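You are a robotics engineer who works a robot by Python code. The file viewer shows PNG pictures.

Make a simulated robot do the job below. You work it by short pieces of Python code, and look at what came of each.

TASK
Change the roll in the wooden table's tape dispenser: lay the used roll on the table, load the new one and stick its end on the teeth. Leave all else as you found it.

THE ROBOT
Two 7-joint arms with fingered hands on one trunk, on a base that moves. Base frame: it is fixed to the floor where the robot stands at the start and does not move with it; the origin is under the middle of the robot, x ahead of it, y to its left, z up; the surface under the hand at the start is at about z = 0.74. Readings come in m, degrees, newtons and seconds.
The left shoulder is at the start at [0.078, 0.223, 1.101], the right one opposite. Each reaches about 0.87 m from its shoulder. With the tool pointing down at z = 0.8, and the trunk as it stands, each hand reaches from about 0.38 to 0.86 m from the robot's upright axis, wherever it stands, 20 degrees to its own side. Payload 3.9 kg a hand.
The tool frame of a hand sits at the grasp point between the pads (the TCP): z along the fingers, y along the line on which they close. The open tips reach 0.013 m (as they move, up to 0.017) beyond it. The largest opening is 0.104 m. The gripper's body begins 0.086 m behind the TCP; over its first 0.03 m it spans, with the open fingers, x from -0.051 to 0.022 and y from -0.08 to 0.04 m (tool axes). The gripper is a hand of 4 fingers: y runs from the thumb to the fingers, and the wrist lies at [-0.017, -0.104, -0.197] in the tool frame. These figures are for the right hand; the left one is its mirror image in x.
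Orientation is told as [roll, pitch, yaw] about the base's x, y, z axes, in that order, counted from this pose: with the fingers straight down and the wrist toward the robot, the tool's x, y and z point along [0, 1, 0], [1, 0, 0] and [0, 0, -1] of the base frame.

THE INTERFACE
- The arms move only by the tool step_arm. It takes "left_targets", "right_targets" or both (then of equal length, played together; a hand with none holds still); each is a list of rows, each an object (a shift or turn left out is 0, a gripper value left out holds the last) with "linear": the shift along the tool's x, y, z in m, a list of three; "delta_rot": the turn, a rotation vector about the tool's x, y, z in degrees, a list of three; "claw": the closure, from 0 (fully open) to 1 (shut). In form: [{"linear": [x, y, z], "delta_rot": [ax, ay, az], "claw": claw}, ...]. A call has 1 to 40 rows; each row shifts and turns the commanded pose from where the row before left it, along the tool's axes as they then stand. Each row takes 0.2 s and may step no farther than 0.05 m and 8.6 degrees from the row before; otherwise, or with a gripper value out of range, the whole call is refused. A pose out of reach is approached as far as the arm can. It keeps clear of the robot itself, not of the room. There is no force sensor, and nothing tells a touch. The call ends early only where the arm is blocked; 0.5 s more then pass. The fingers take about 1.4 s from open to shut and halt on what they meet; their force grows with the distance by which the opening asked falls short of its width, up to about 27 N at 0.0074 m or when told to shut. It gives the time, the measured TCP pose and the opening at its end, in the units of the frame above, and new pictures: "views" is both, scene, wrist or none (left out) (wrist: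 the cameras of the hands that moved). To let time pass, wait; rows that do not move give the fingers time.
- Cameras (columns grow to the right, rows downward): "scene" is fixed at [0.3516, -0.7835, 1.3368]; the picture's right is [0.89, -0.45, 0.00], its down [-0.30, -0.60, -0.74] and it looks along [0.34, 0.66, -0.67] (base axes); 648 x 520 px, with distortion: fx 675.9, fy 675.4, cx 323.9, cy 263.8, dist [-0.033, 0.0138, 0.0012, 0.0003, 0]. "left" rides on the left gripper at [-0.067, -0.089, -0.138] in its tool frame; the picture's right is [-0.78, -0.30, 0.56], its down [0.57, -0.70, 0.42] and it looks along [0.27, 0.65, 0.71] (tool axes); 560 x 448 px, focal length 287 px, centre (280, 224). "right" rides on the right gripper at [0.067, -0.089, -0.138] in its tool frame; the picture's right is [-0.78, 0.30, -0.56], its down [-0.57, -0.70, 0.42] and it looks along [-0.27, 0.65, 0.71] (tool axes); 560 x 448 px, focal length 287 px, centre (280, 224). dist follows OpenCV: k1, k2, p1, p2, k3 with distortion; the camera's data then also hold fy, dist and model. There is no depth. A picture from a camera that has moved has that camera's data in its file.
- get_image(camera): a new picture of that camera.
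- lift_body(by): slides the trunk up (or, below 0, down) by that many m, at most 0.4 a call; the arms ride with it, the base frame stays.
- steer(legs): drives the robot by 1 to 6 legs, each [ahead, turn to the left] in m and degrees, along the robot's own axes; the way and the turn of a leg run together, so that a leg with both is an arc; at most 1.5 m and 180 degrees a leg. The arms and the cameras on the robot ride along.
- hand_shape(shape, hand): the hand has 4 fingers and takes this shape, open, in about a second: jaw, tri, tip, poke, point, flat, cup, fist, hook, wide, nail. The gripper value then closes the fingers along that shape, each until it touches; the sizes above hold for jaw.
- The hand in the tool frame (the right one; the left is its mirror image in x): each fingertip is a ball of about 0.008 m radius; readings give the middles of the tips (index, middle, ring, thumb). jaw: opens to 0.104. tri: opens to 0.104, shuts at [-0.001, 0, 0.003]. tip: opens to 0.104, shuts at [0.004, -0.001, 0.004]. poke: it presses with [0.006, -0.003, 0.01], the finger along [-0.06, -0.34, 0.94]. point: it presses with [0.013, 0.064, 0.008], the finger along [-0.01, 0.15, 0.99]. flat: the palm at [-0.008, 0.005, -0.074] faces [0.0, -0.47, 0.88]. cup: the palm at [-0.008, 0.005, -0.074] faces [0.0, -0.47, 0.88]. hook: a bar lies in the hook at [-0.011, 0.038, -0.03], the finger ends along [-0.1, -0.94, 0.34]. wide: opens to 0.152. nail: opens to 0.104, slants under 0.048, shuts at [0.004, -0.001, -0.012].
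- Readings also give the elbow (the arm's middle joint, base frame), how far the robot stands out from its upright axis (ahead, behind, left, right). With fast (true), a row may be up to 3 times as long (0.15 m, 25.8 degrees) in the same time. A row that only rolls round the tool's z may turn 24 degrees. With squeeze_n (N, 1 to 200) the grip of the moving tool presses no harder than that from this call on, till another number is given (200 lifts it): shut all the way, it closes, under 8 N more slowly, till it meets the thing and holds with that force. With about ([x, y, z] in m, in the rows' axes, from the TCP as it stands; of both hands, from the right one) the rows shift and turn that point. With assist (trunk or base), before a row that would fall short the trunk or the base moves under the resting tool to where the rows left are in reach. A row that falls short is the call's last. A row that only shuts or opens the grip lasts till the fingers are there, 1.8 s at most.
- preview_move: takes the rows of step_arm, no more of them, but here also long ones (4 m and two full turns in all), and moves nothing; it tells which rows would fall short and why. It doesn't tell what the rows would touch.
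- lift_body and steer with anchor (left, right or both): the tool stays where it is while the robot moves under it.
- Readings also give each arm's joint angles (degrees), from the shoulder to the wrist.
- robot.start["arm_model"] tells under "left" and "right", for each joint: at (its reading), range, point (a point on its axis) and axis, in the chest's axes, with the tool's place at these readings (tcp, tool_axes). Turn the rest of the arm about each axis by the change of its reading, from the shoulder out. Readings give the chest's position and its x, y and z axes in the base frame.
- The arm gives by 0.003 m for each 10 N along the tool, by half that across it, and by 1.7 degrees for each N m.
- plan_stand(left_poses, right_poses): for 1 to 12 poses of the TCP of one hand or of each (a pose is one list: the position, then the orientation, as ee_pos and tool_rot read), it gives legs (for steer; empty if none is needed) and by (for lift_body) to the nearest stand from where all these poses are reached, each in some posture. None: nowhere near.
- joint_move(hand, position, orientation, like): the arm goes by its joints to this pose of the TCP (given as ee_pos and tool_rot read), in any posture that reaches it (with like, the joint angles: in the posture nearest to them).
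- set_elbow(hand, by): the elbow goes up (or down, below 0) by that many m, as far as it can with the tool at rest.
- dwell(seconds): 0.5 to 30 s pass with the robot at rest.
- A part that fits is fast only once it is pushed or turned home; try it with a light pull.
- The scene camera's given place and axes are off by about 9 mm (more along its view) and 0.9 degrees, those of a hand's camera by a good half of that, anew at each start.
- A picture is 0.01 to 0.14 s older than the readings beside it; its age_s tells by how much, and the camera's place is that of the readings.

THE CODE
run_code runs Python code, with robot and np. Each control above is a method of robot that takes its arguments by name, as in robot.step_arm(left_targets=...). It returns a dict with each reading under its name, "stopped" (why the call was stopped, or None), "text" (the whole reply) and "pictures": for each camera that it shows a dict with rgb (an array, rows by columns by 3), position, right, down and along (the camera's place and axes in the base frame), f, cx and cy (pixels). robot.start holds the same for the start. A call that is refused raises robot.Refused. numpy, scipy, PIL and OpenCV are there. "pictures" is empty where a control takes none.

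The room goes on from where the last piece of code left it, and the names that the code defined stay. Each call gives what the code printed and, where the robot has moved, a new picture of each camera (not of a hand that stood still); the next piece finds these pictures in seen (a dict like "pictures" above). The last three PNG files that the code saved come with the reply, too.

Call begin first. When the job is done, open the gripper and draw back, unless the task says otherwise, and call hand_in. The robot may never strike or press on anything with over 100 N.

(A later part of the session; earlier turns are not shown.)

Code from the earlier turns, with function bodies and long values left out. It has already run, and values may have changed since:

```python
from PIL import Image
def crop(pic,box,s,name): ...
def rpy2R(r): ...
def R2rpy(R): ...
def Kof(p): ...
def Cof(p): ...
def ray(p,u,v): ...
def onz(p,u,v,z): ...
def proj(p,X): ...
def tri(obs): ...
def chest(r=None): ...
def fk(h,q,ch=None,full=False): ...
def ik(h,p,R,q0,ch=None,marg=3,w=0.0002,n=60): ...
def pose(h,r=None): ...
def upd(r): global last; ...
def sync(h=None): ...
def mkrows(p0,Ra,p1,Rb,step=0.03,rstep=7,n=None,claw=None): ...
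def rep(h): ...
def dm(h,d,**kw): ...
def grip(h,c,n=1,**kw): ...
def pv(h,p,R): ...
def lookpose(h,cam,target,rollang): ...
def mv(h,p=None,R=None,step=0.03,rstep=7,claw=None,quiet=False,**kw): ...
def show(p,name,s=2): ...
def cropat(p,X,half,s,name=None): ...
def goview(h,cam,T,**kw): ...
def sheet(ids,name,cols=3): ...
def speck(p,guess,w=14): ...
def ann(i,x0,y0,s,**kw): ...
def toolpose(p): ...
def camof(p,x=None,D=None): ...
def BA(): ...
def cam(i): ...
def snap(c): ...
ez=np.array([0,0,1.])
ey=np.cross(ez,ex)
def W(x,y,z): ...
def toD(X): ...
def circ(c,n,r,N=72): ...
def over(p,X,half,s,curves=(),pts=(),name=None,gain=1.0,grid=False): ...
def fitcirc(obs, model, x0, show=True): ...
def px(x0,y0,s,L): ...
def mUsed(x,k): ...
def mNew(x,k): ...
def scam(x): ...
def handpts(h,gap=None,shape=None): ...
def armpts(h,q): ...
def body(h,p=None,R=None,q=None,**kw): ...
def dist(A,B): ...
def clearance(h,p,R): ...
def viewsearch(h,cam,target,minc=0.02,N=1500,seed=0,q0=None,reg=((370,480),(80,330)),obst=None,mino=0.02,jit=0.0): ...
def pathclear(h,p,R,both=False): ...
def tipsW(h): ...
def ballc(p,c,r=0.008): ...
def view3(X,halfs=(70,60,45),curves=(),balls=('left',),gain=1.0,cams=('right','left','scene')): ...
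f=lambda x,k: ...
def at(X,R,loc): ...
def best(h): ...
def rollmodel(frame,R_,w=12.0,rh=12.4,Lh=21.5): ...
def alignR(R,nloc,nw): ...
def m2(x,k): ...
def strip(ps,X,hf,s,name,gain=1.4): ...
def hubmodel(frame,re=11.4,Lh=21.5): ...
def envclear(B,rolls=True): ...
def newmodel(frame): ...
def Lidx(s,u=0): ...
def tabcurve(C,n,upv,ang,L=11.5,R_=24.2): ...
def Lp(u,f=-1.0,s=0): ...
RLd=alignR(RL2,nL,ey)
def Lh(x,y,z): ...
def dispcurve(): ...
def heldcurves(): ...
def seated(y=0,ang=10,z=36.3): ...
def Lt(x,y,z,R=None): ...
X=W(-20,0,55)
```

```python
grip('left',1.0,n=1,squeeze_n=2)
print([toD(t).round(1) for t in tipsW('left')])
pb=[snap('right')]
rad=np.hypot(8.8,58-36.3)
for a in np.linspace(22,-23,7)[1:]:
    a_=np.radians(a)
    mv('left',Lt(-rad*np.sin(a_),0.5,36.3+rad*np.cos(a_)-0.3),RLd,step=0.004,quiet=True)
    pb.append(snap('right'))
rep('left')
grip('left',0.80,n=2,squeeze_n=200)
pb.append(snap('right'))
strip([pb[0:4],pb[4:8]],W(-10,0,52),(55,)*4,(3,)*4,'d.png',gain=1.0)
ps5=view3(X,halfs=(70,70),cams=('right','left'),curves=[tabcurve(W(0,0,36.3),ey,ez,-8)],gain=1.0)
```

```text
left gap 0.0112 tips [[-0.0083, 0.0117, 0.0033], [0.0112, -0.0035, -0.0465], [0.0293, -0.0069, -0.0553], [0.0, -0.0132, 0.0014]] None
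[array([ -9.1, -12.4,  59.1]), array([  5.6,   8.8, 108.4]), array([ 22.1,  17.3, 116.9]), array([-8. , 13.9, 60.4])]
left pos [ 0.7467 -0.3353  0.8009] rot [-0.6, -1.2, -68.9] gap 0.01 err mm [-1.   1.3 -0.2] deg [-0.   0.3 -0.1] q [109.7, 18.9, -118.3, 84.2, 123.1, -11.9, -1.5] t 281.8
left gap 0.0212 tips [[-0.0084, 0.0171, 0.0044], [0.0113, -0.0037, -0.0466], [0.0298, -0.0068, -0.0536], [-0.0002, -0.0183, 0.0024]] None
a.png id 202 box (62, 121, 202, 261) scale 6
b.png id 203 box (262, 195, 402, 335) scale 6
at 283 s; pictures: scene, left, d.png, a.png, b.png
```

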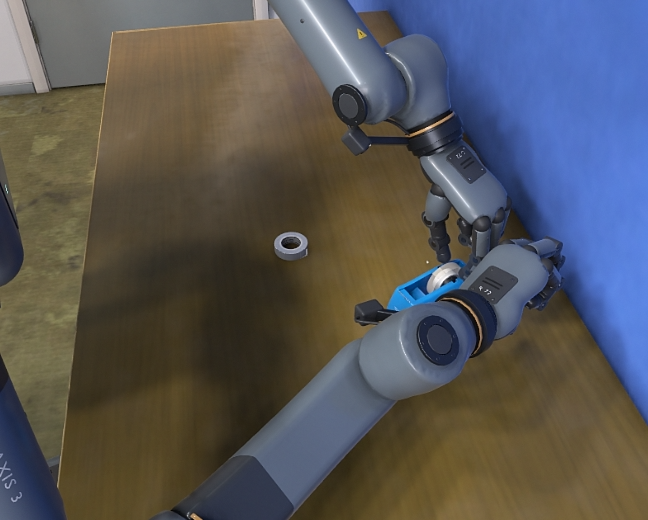

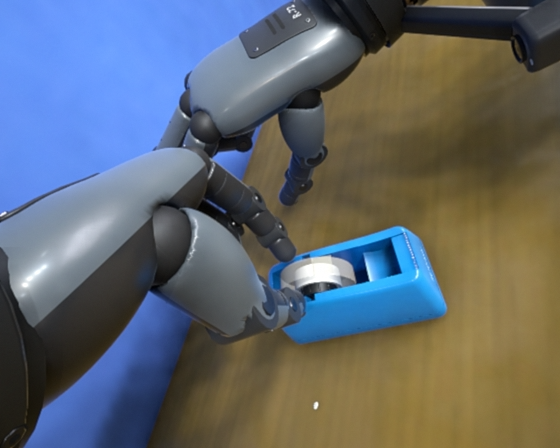

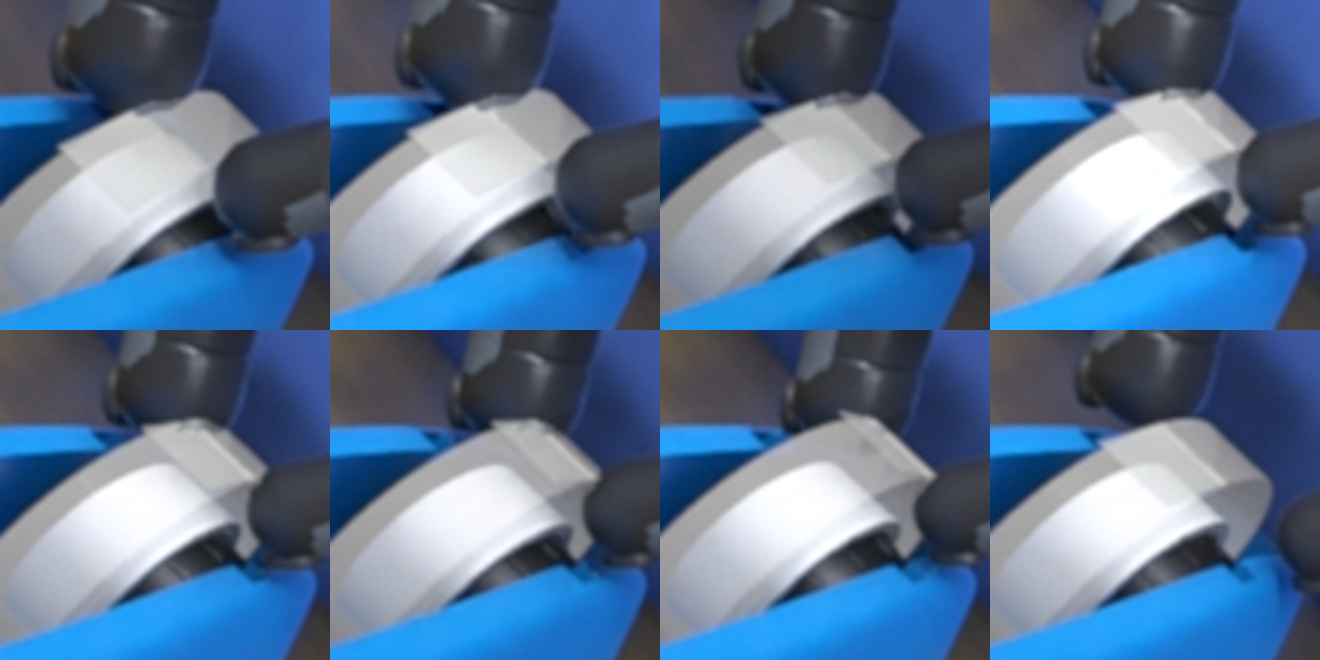

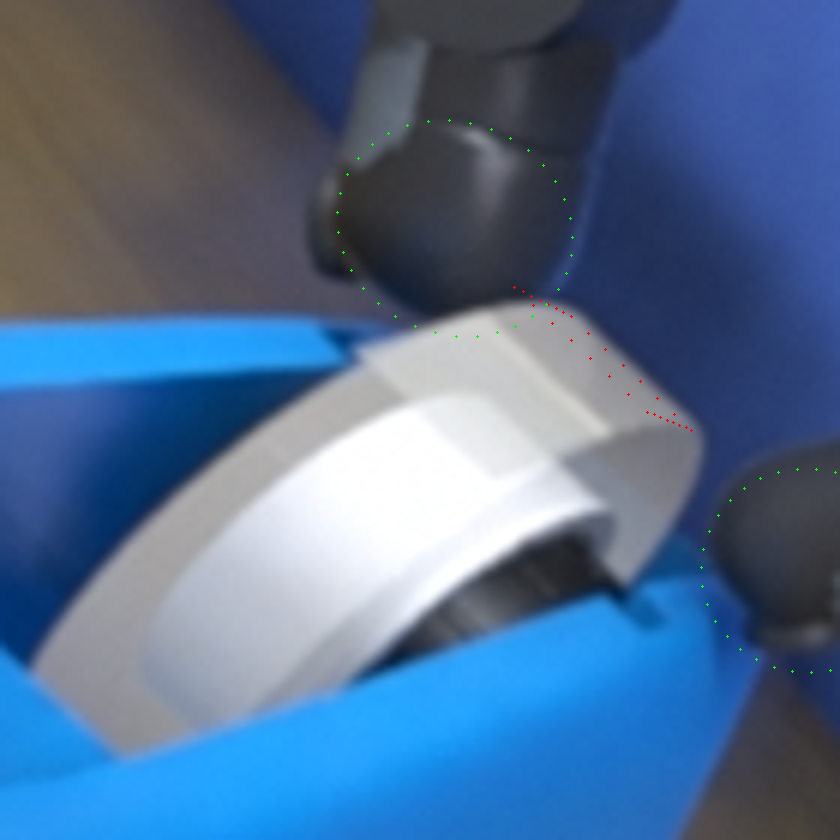

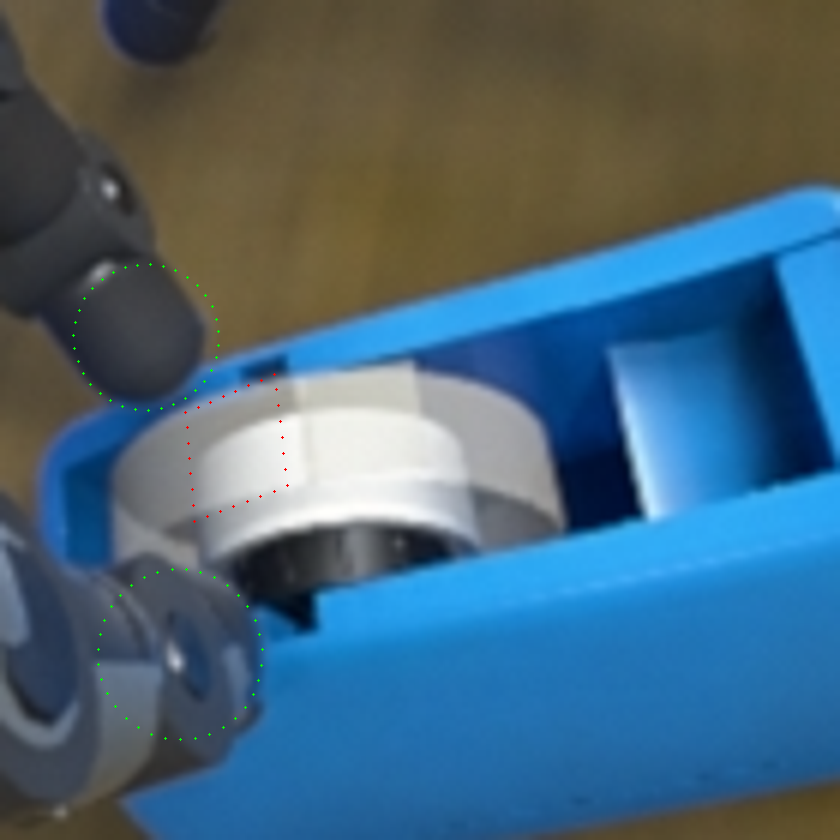

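```python
def arcp(a,rad=23.0,y=0.5): 
    a_=np.radians(a);return Lt(-rad*np.sin(a_),y,36.3+rad*np.cos(a_))
mv('left',arcp(0,23.3),RLd,step=0.004,quiet=True)
mv('left',arcp(14),RLd,step=0.004,quiet=True)
pb=[snap('right')]
grip('left',1.0,n=1,squeeze_n=1.5)
pb.append(snap('right'))
for a in (4,-6,-14):
    mv('left',arcp(a),RLd,step=0.004,quiet=True)
    pb.append(snap('right'))
upd(robot.dwell(seconds=1.0))
grip('left',0.86,n=1)
pb.append(snap('right'))
grip('left',0.80,n=1)
pb.append(snap('right'))
upd(robot.dwell(seconds=2.0))
pb.append(snap('right'))
strip([pb[0:4],pb[4:8]],W(-10,0,52),(55,)*4,(3,)*4,'d.png',gain=1.0)
ps5=view3(X,halfs=(70,70),cams=('right','left'),curves=[tabcurve(W(0,0,36.3),ey,ez,-8)],gain=1.0)
```

```text
left gap 0.0117 tips [[-0.0088, 0.0107, 0.0046], [0.0113, -0.0039, -0.0473], [0.0301, -0.0073, -0.0541], [0.0005, -0.0144, 0.0021]] None
left gap 0.0127 tips [[-0.0085, 0.0135, 0.0042], [0.0106, -0.0037, -0.0476], [0.0304, -0.0071, -0.0565], [0.0001, -0.0153, 0.0026]] None
left gap 0.0201 tips [[-0.0084, 0.0172, 0.004], [0.0107, -0.0039, -0.0461], [0.0304, -0.0075, -0.0535], [0.0002, -0.019, 0.0023]] None
a.png id 212 box (63, 121, 203, 261) scale 6
b.png id 213 box (257, 198, 397, 338) scale 6
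at 293 s; pictures: scene, left, d.png, a.png, b.png
```

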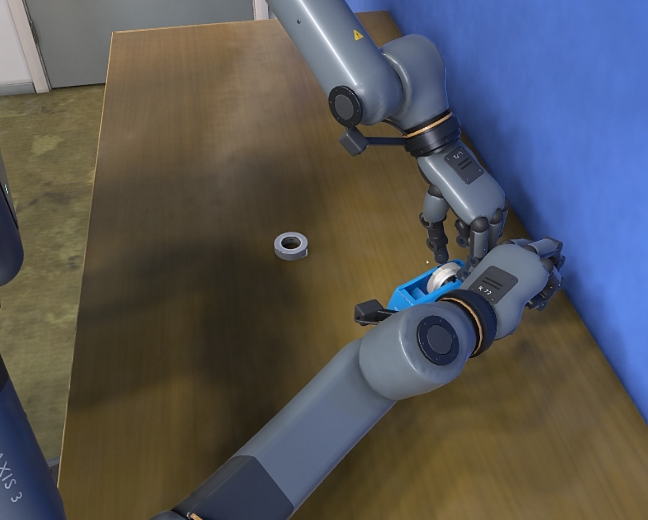

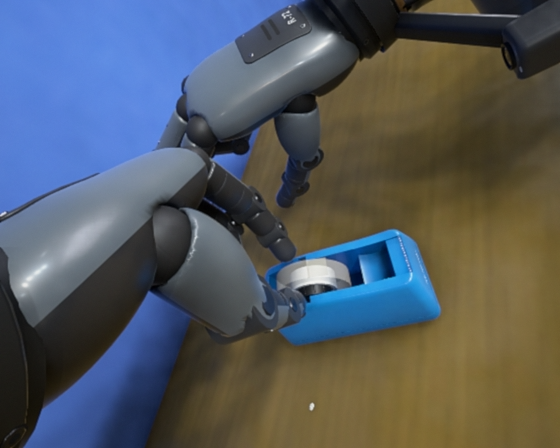

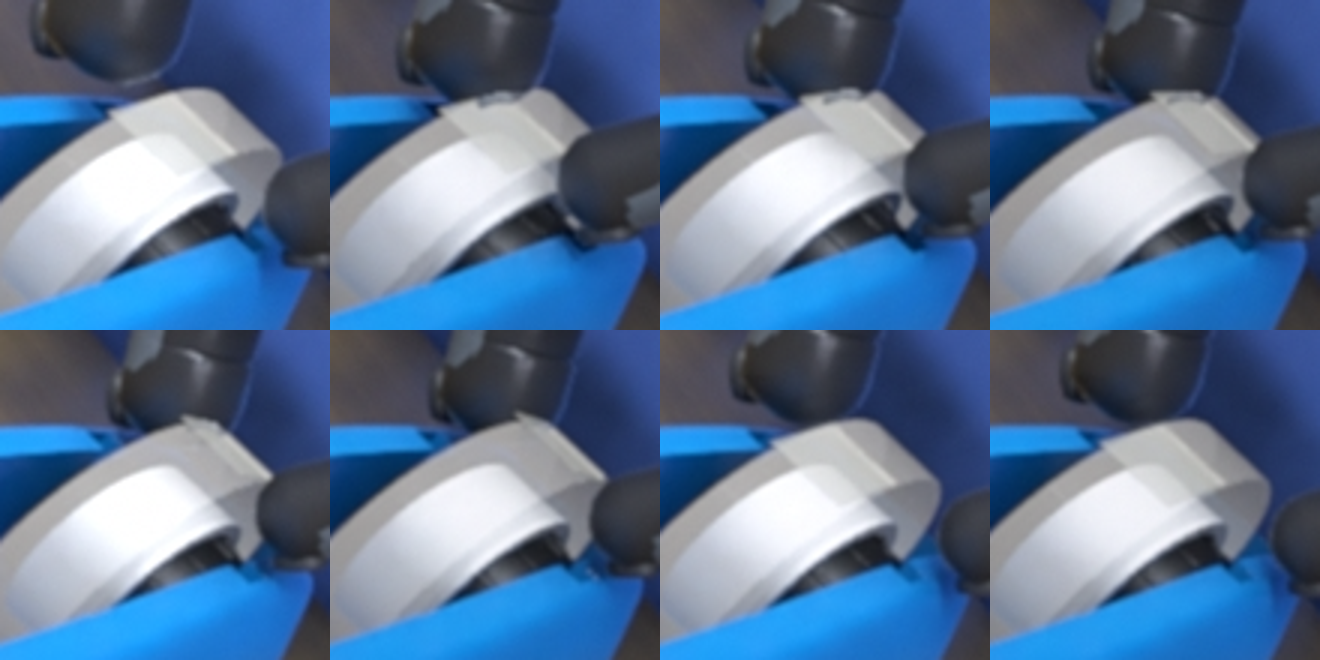

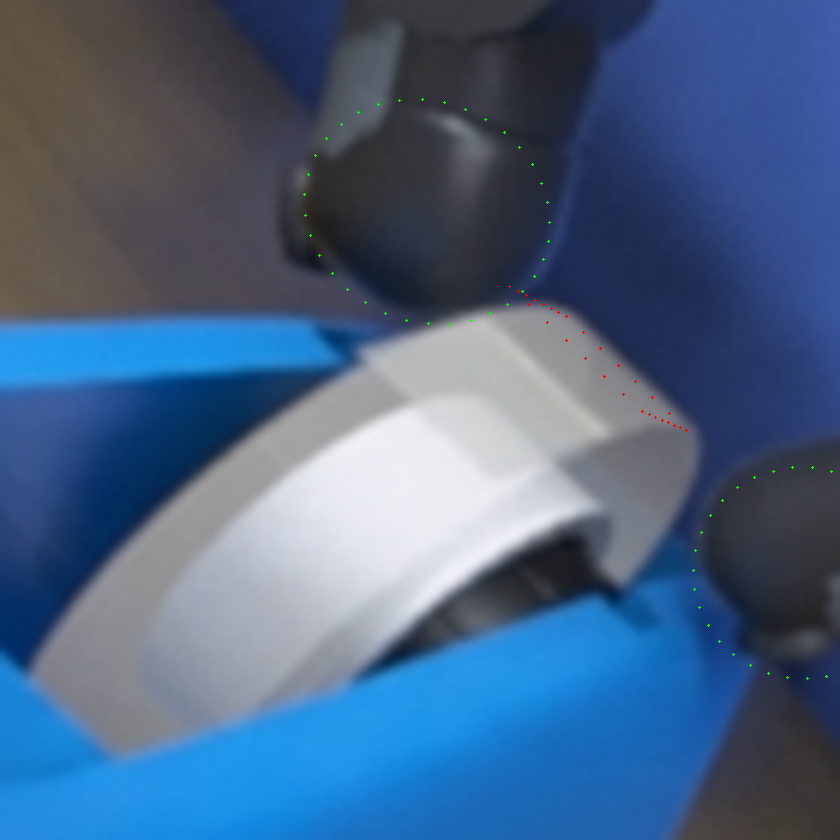

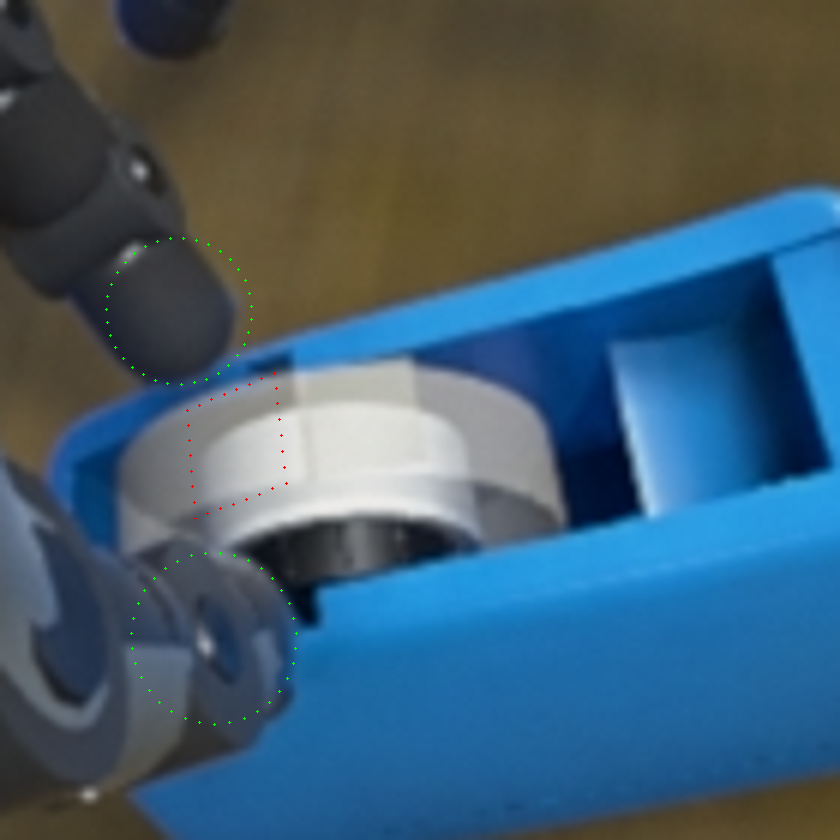

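```python
strip([pb[0:4],pb[4:8]],W(-8,-8,48),(22,)*4,(8,)*4,'a.png',gain=2.0)
def enh(p,X,hf,s,lo,hi):
    im=np.asarray(cropat(p,X,hf,s)[0]).astype(float)
    return np.clip((im-lo)/(hi-lo)*255,0,255).astype(np.uint8)
Image.fromarray(np.vstack([np.hstack([enh(p,W(-15,0,52),55,3,130,255) for p in r]) for r in (pb[0:4],pb[4:8])])).save('b.png')
print([p['id'] for p in pb],[p.get('age_s') for p in pb])
```

```text
[204, 205, 206, 207, 208, 209, 210, 211] [0.122, 0.121, 0.119, 0.118, 0.118, 0.092, 0.117, 0.114]
at 293 s; pictures: a.png, b.png
```

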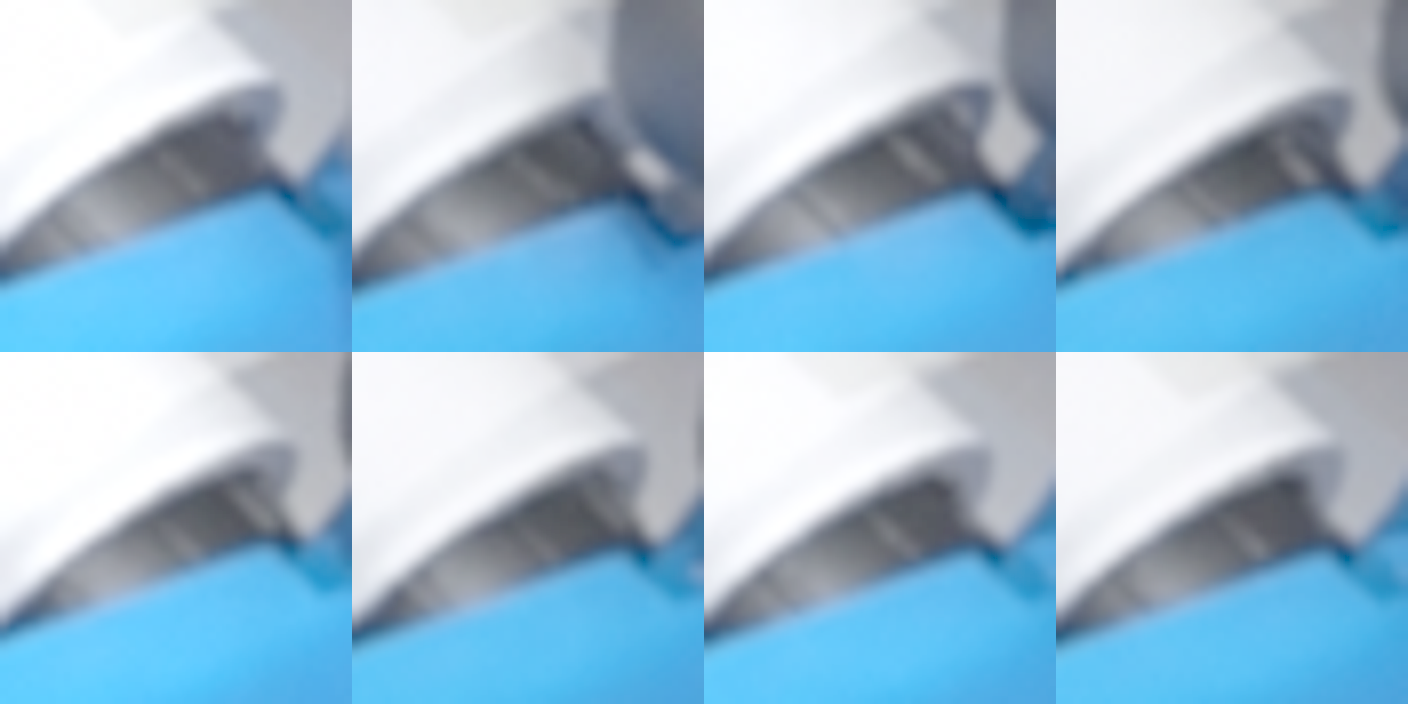

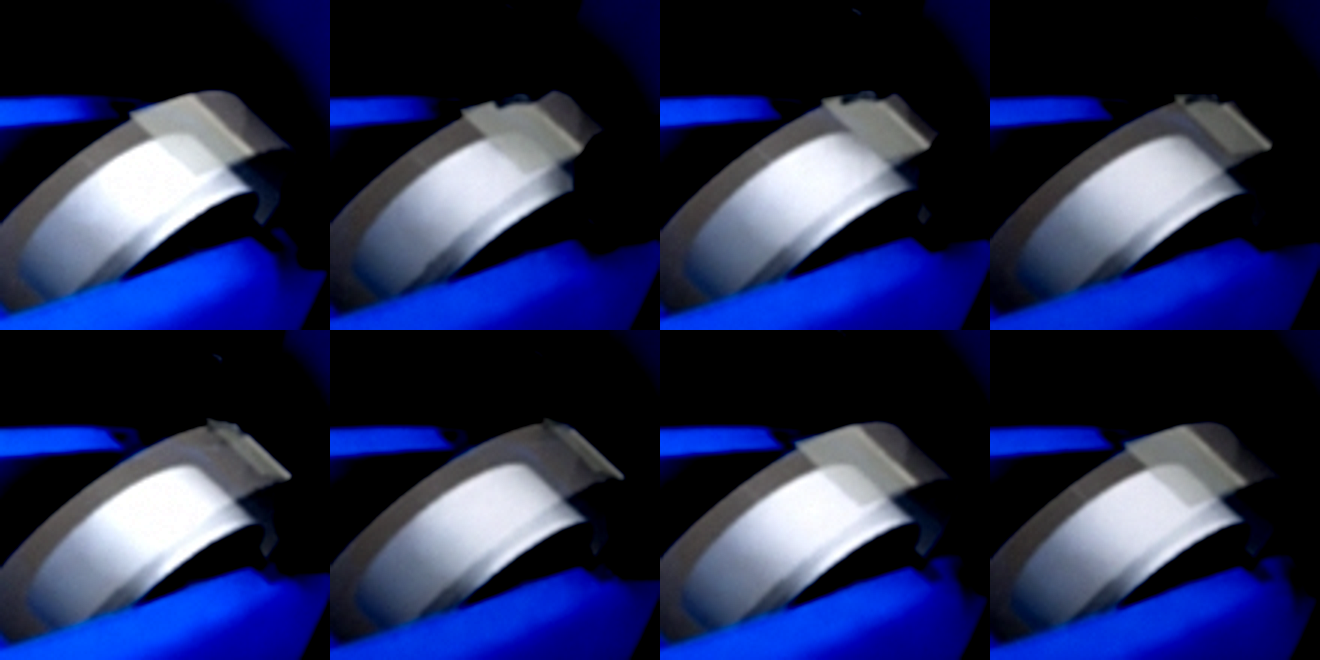

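```python
mv('left',arcp(0,23.3),RLd,step=0.004,quiet=True)
mv('left',arcp(24),RLd,step=0.004,quiet=True)
pb=[snap('right')]
grip('left',1.0,n=1,squeeze_n=1.5)
pb.append(snap('right'))
for a in (12,0,-12,-24):
    mv('left',arcp(a),RLd,step=0.004,quiet=True)
    if a in(0,-24): pb.append(snap('right'))
grip('left',0.86,n=1)
pb.append(snap('right'))
upd(robot.dwell(seconds=1.0))
pb.append(snap('right'))
grip('left',0.80,n=1)
pb.append(snap('right'))
upd(robot.dwell(seconds=2.0))
pb.append(snap('right'))
strip([pb[0:4],pb[4:8]],W(-10,0,52),(55,)*4,(3,)*4,'d.png',gain=1.0)
ps5=view3(X,halfs=(70,70),cams=('right','left'),curves=[tabcurve(W(0,0,36.3),ey,ez,0)],gain=1.0)
```

```text
left gap 0.0087 tips [[-0.0077, 0.0109, 0.0042], [0.0114, -0.0035, -0.0483], [0.0301, -0.0073, -0.0552], [-0.0005, -0.0139, 0.0031]] None
left gap 0.0135 tips [[-0.0075, 0.0146, 0.0037], [0.0114, -0.0035, -0.0483], [0.0303, -0.0074, -0.0557], [0.0004, -0.0159, 0.0018]] None
left gap 0.0209 tips [[-0.0078, 0.0176, 0.0036], [0.0115, -0.0038, -0.0453], [0.0305, -0.0071, -0.0537], [0.0005, -0.0183, 0.0029]] None
a.png id 222 box (63, 121, 203, 261) scale 6
b.png id 223 box (262, 196, 402, 336) scale 6
at 303 s; pictures: scene, left, d.png, a.png, b.png
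```

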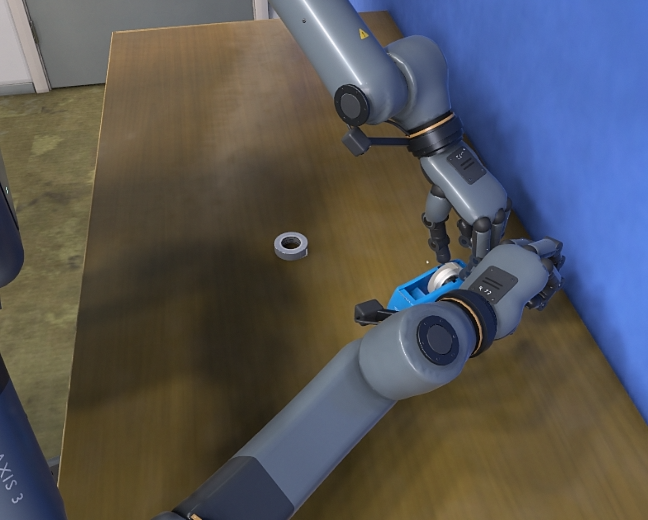

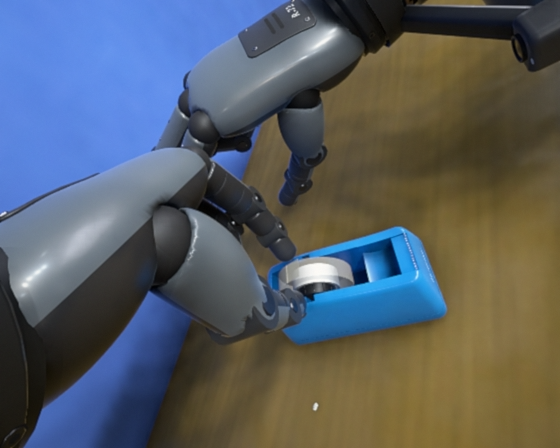

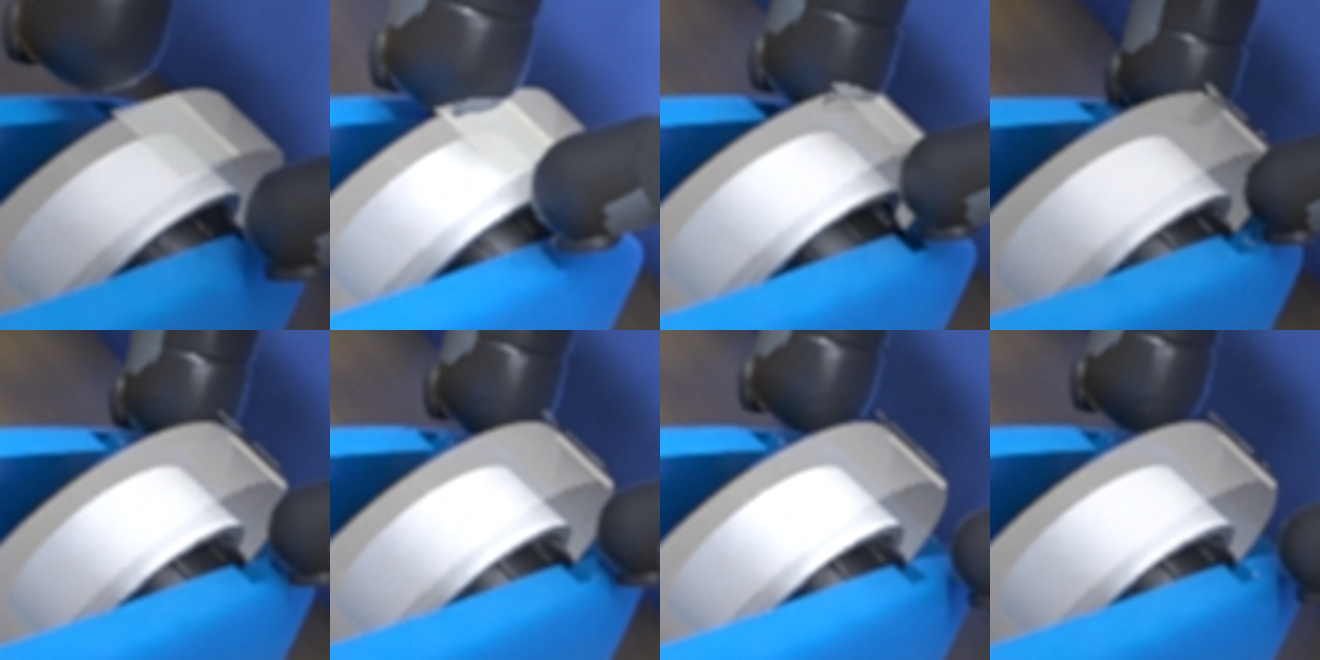

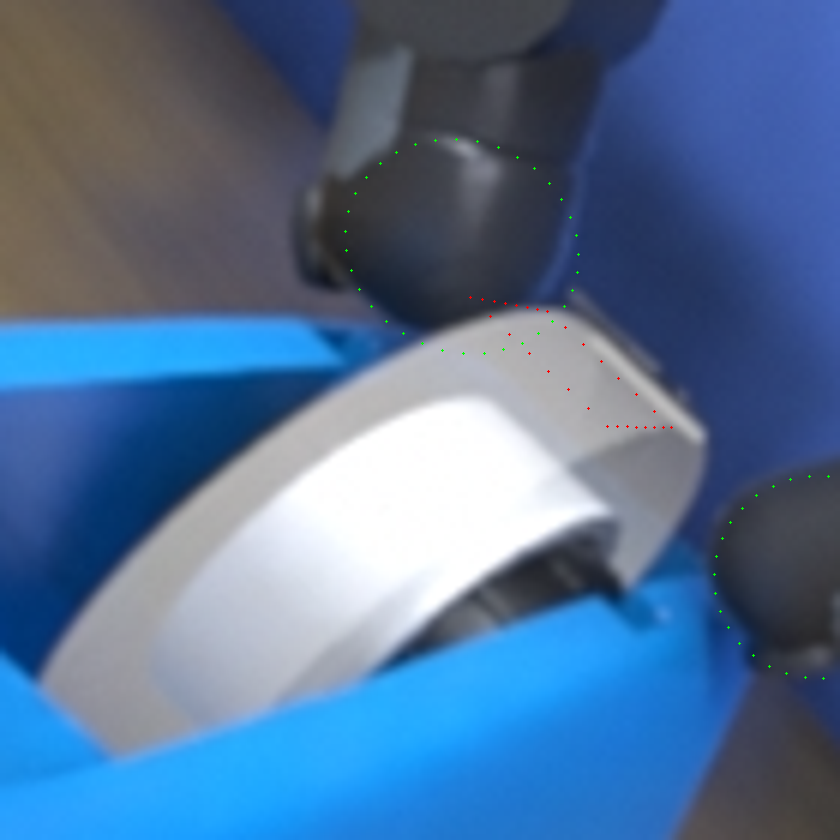

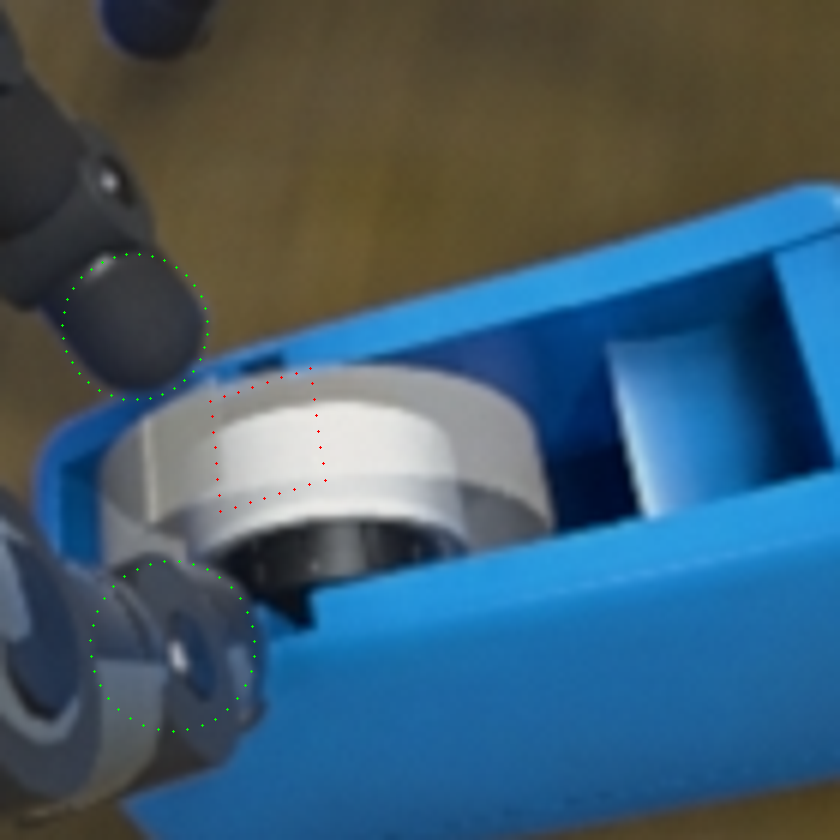

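```python
pr,pl=ps5[0],ps5[1]
def rollcv(cx,cy,cz,ang):
    c=W(cx,cy,cz);return [circ(c+ey*0.006,ey,0.0242),circ(c-ey*0.006,ey,0.0242),tabcurve(c,ey,ez,ang)]
over(pr,W(-5,0,52),50,10,rollcv(1,0,35.5,-28),name='a.png',gain=1.0)
over(pl,W(-2,0,52),50,10,rollcv(1,0,35.5,-28),name='b.png',gain=1.0)
over(pl,W(5,0,60),25,20,[],name='c.png',gain=1.0)
```

```text
a.png id 222 box (96, 147, 196, 247) scale 10
b.png id 223 box (258, 226, 358, 326) scale 10
c.png id 223 box (266, 249, 316, 299) scale 20
at 303 s; pictures: a.png, b.png, c.png
```

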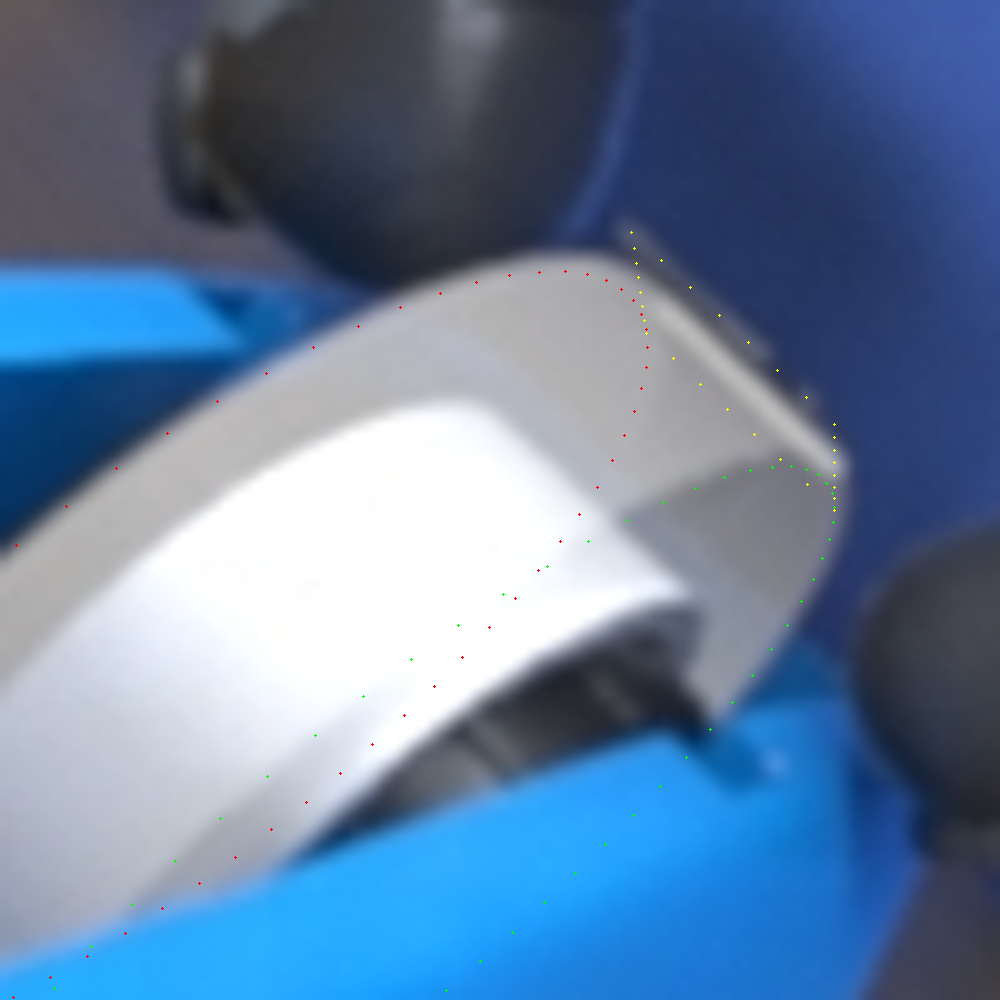

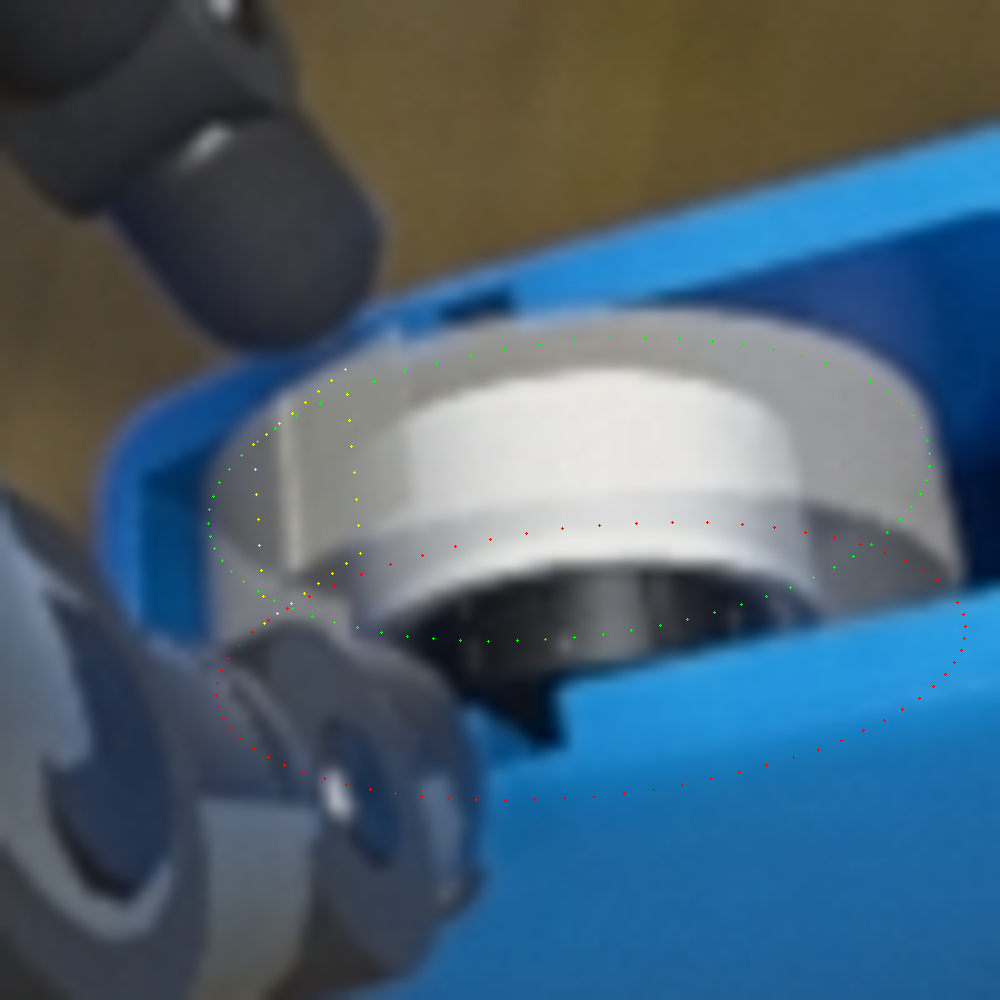

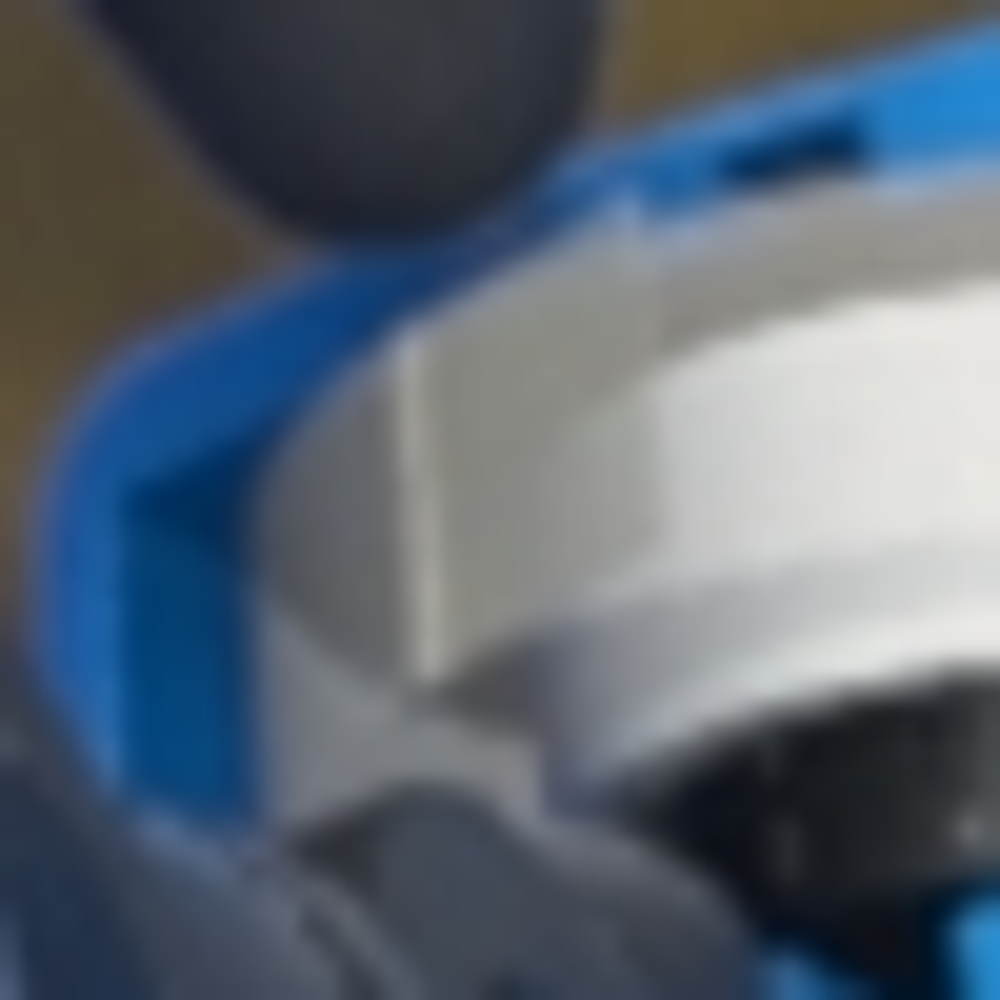

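```python
mv('left',Lt(4,0,63),RLd,step=0.004,quiet=True)
mv('left',Lt(-1.0,0,62.0),RLd,step=0.003,quiet=True)
grip('left',0.85,n=2)
rep('left')
TC=tabcurve(W(1,0,35.8),ey,ez,-19)
ps6=view3(W(-2,0,60),halfs=(55,50),cams=('right','left'),curves=[TC],gain=1.3)
print([toD(t).round(1) for t in tipsW('left')])
```

```text
left gap 0.0166 tips [[-0.0073, 0.015, 0.0039], [0.0107, -0.0034, -0.0462], [0.0305, -0.0071, -0.0537], [-0.0003, -0.0168, 0.0035]] None
left pos [ 0.7367 -0.3388  0.8055] rot [-0.5, -1.2, -68.9] gap 0.0166 err mm [-0.9 -0.8 -0. ] deg [ 0.   0.2 -0.1] q [113.1, 18.0, -120.6, 86.6, 126.2, -9.5, -1.1] t 306.1
a.png id 224 box (107, 128, 217, 238) scale 8
b.png id 225 box (241, 229, 341, 329) scale 9
[array([ -0.6, -18.7,  62. ]), array([ 11.7,   5.1, 111.5]), array([ 29.7,  14.4, 118.8]), array([-2.8, 13.8, 61.7])]
at 306 s; pictures: scene, left, a.png, b.png
```

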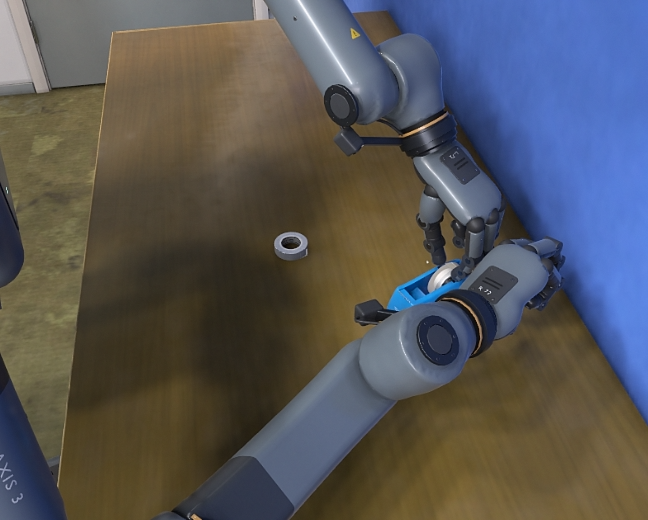

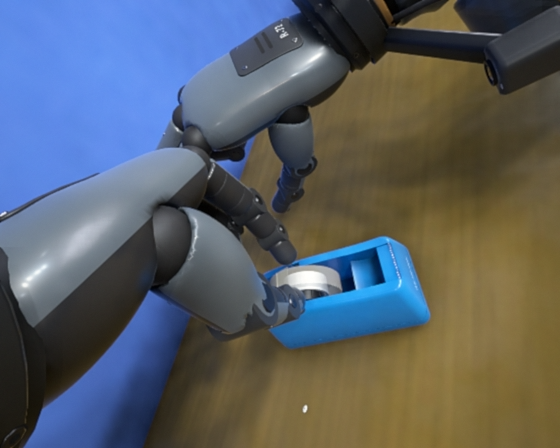

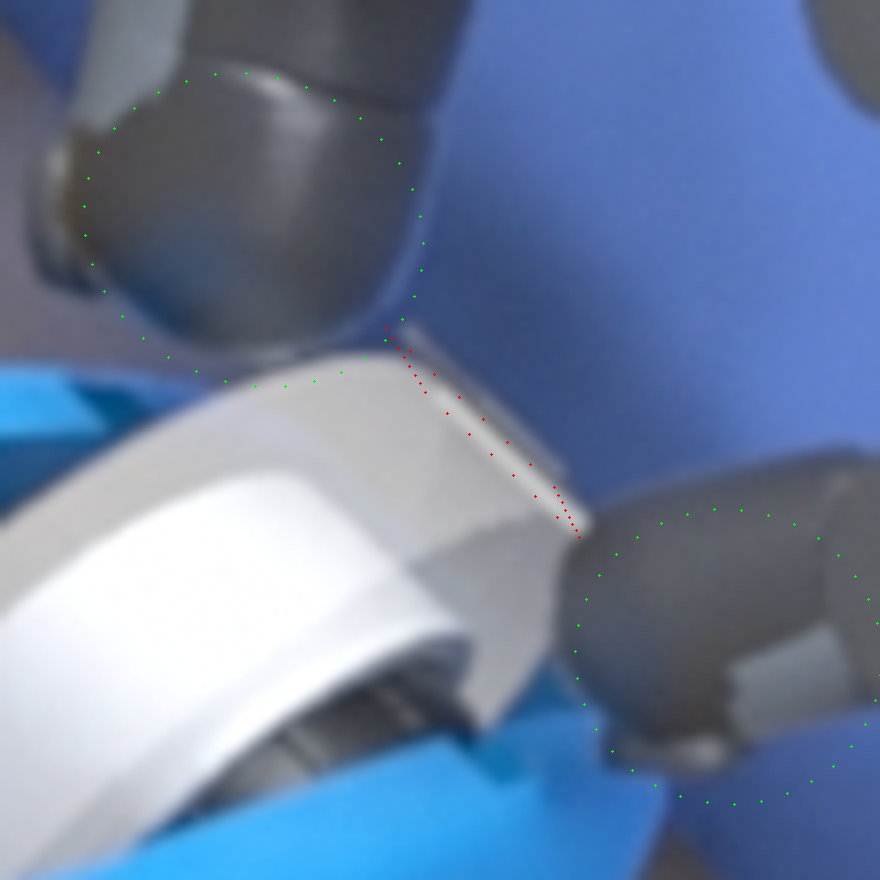

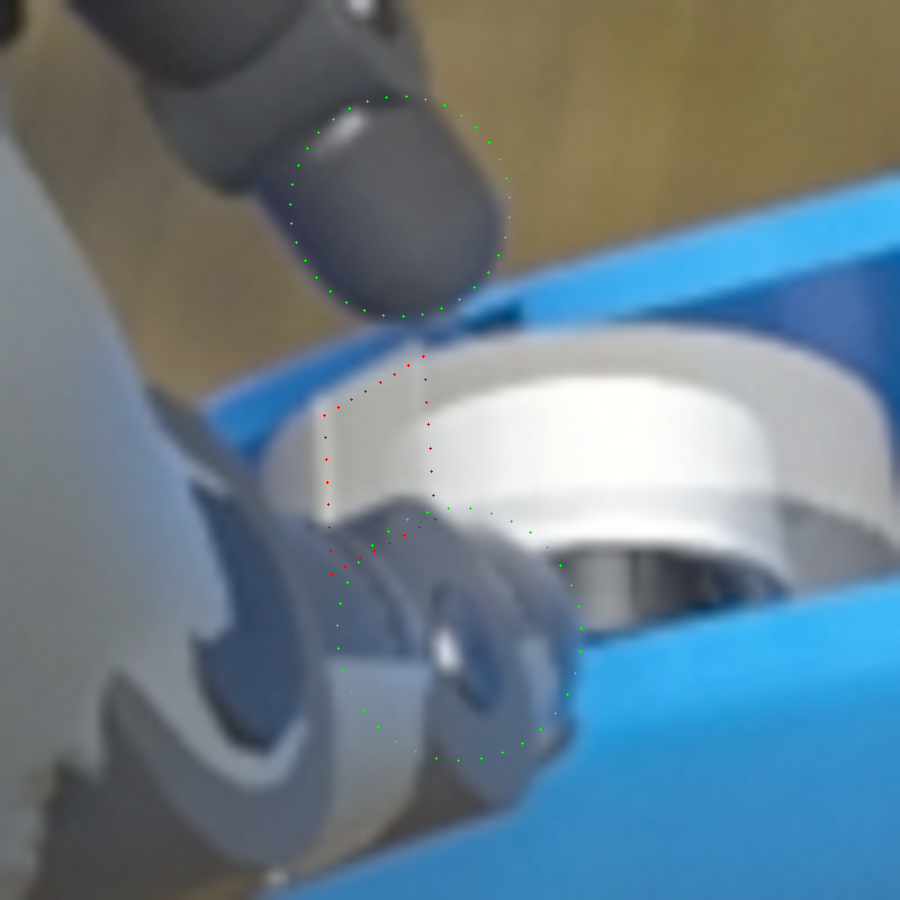

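```python
mv('left',Lt(-0.3,0.3,62.0),RLd,step=0.003,quiet=True)
pb=[snap('right')];pc=[snap('left')]
grip('left',1.0,n=1,squeeze_n=2)
pb.append(snap('right'));pc.append(snap('left'))
upd(robot.dwell(seconds=1.0))
pb.append(snap('right'));pc.append(snap('left'))
strip([pb,pc],W(-2,0,60),(40,)*3,(6,)*3,'a.png',gain=1.3)
print([toD(t).round(1) for t in tipsW('left')])
```

```text
left gap 0.0085 tips [[-0.008, 0.0107, 0.0037], [0.0118, -0.0029, -0.0481], [0.03, -0.0077, -0.055], [0.0, -0.014, 0.0032]] None
[array([ -3.4, -13.5,  60.9]), array([ 11.6,   6.2, 113.1]), array([ 28.2,  15.4, 121.3]), array([-2.3, 12.5, 61.1])]
at 308 s; pictures: scene, left, a.png
```

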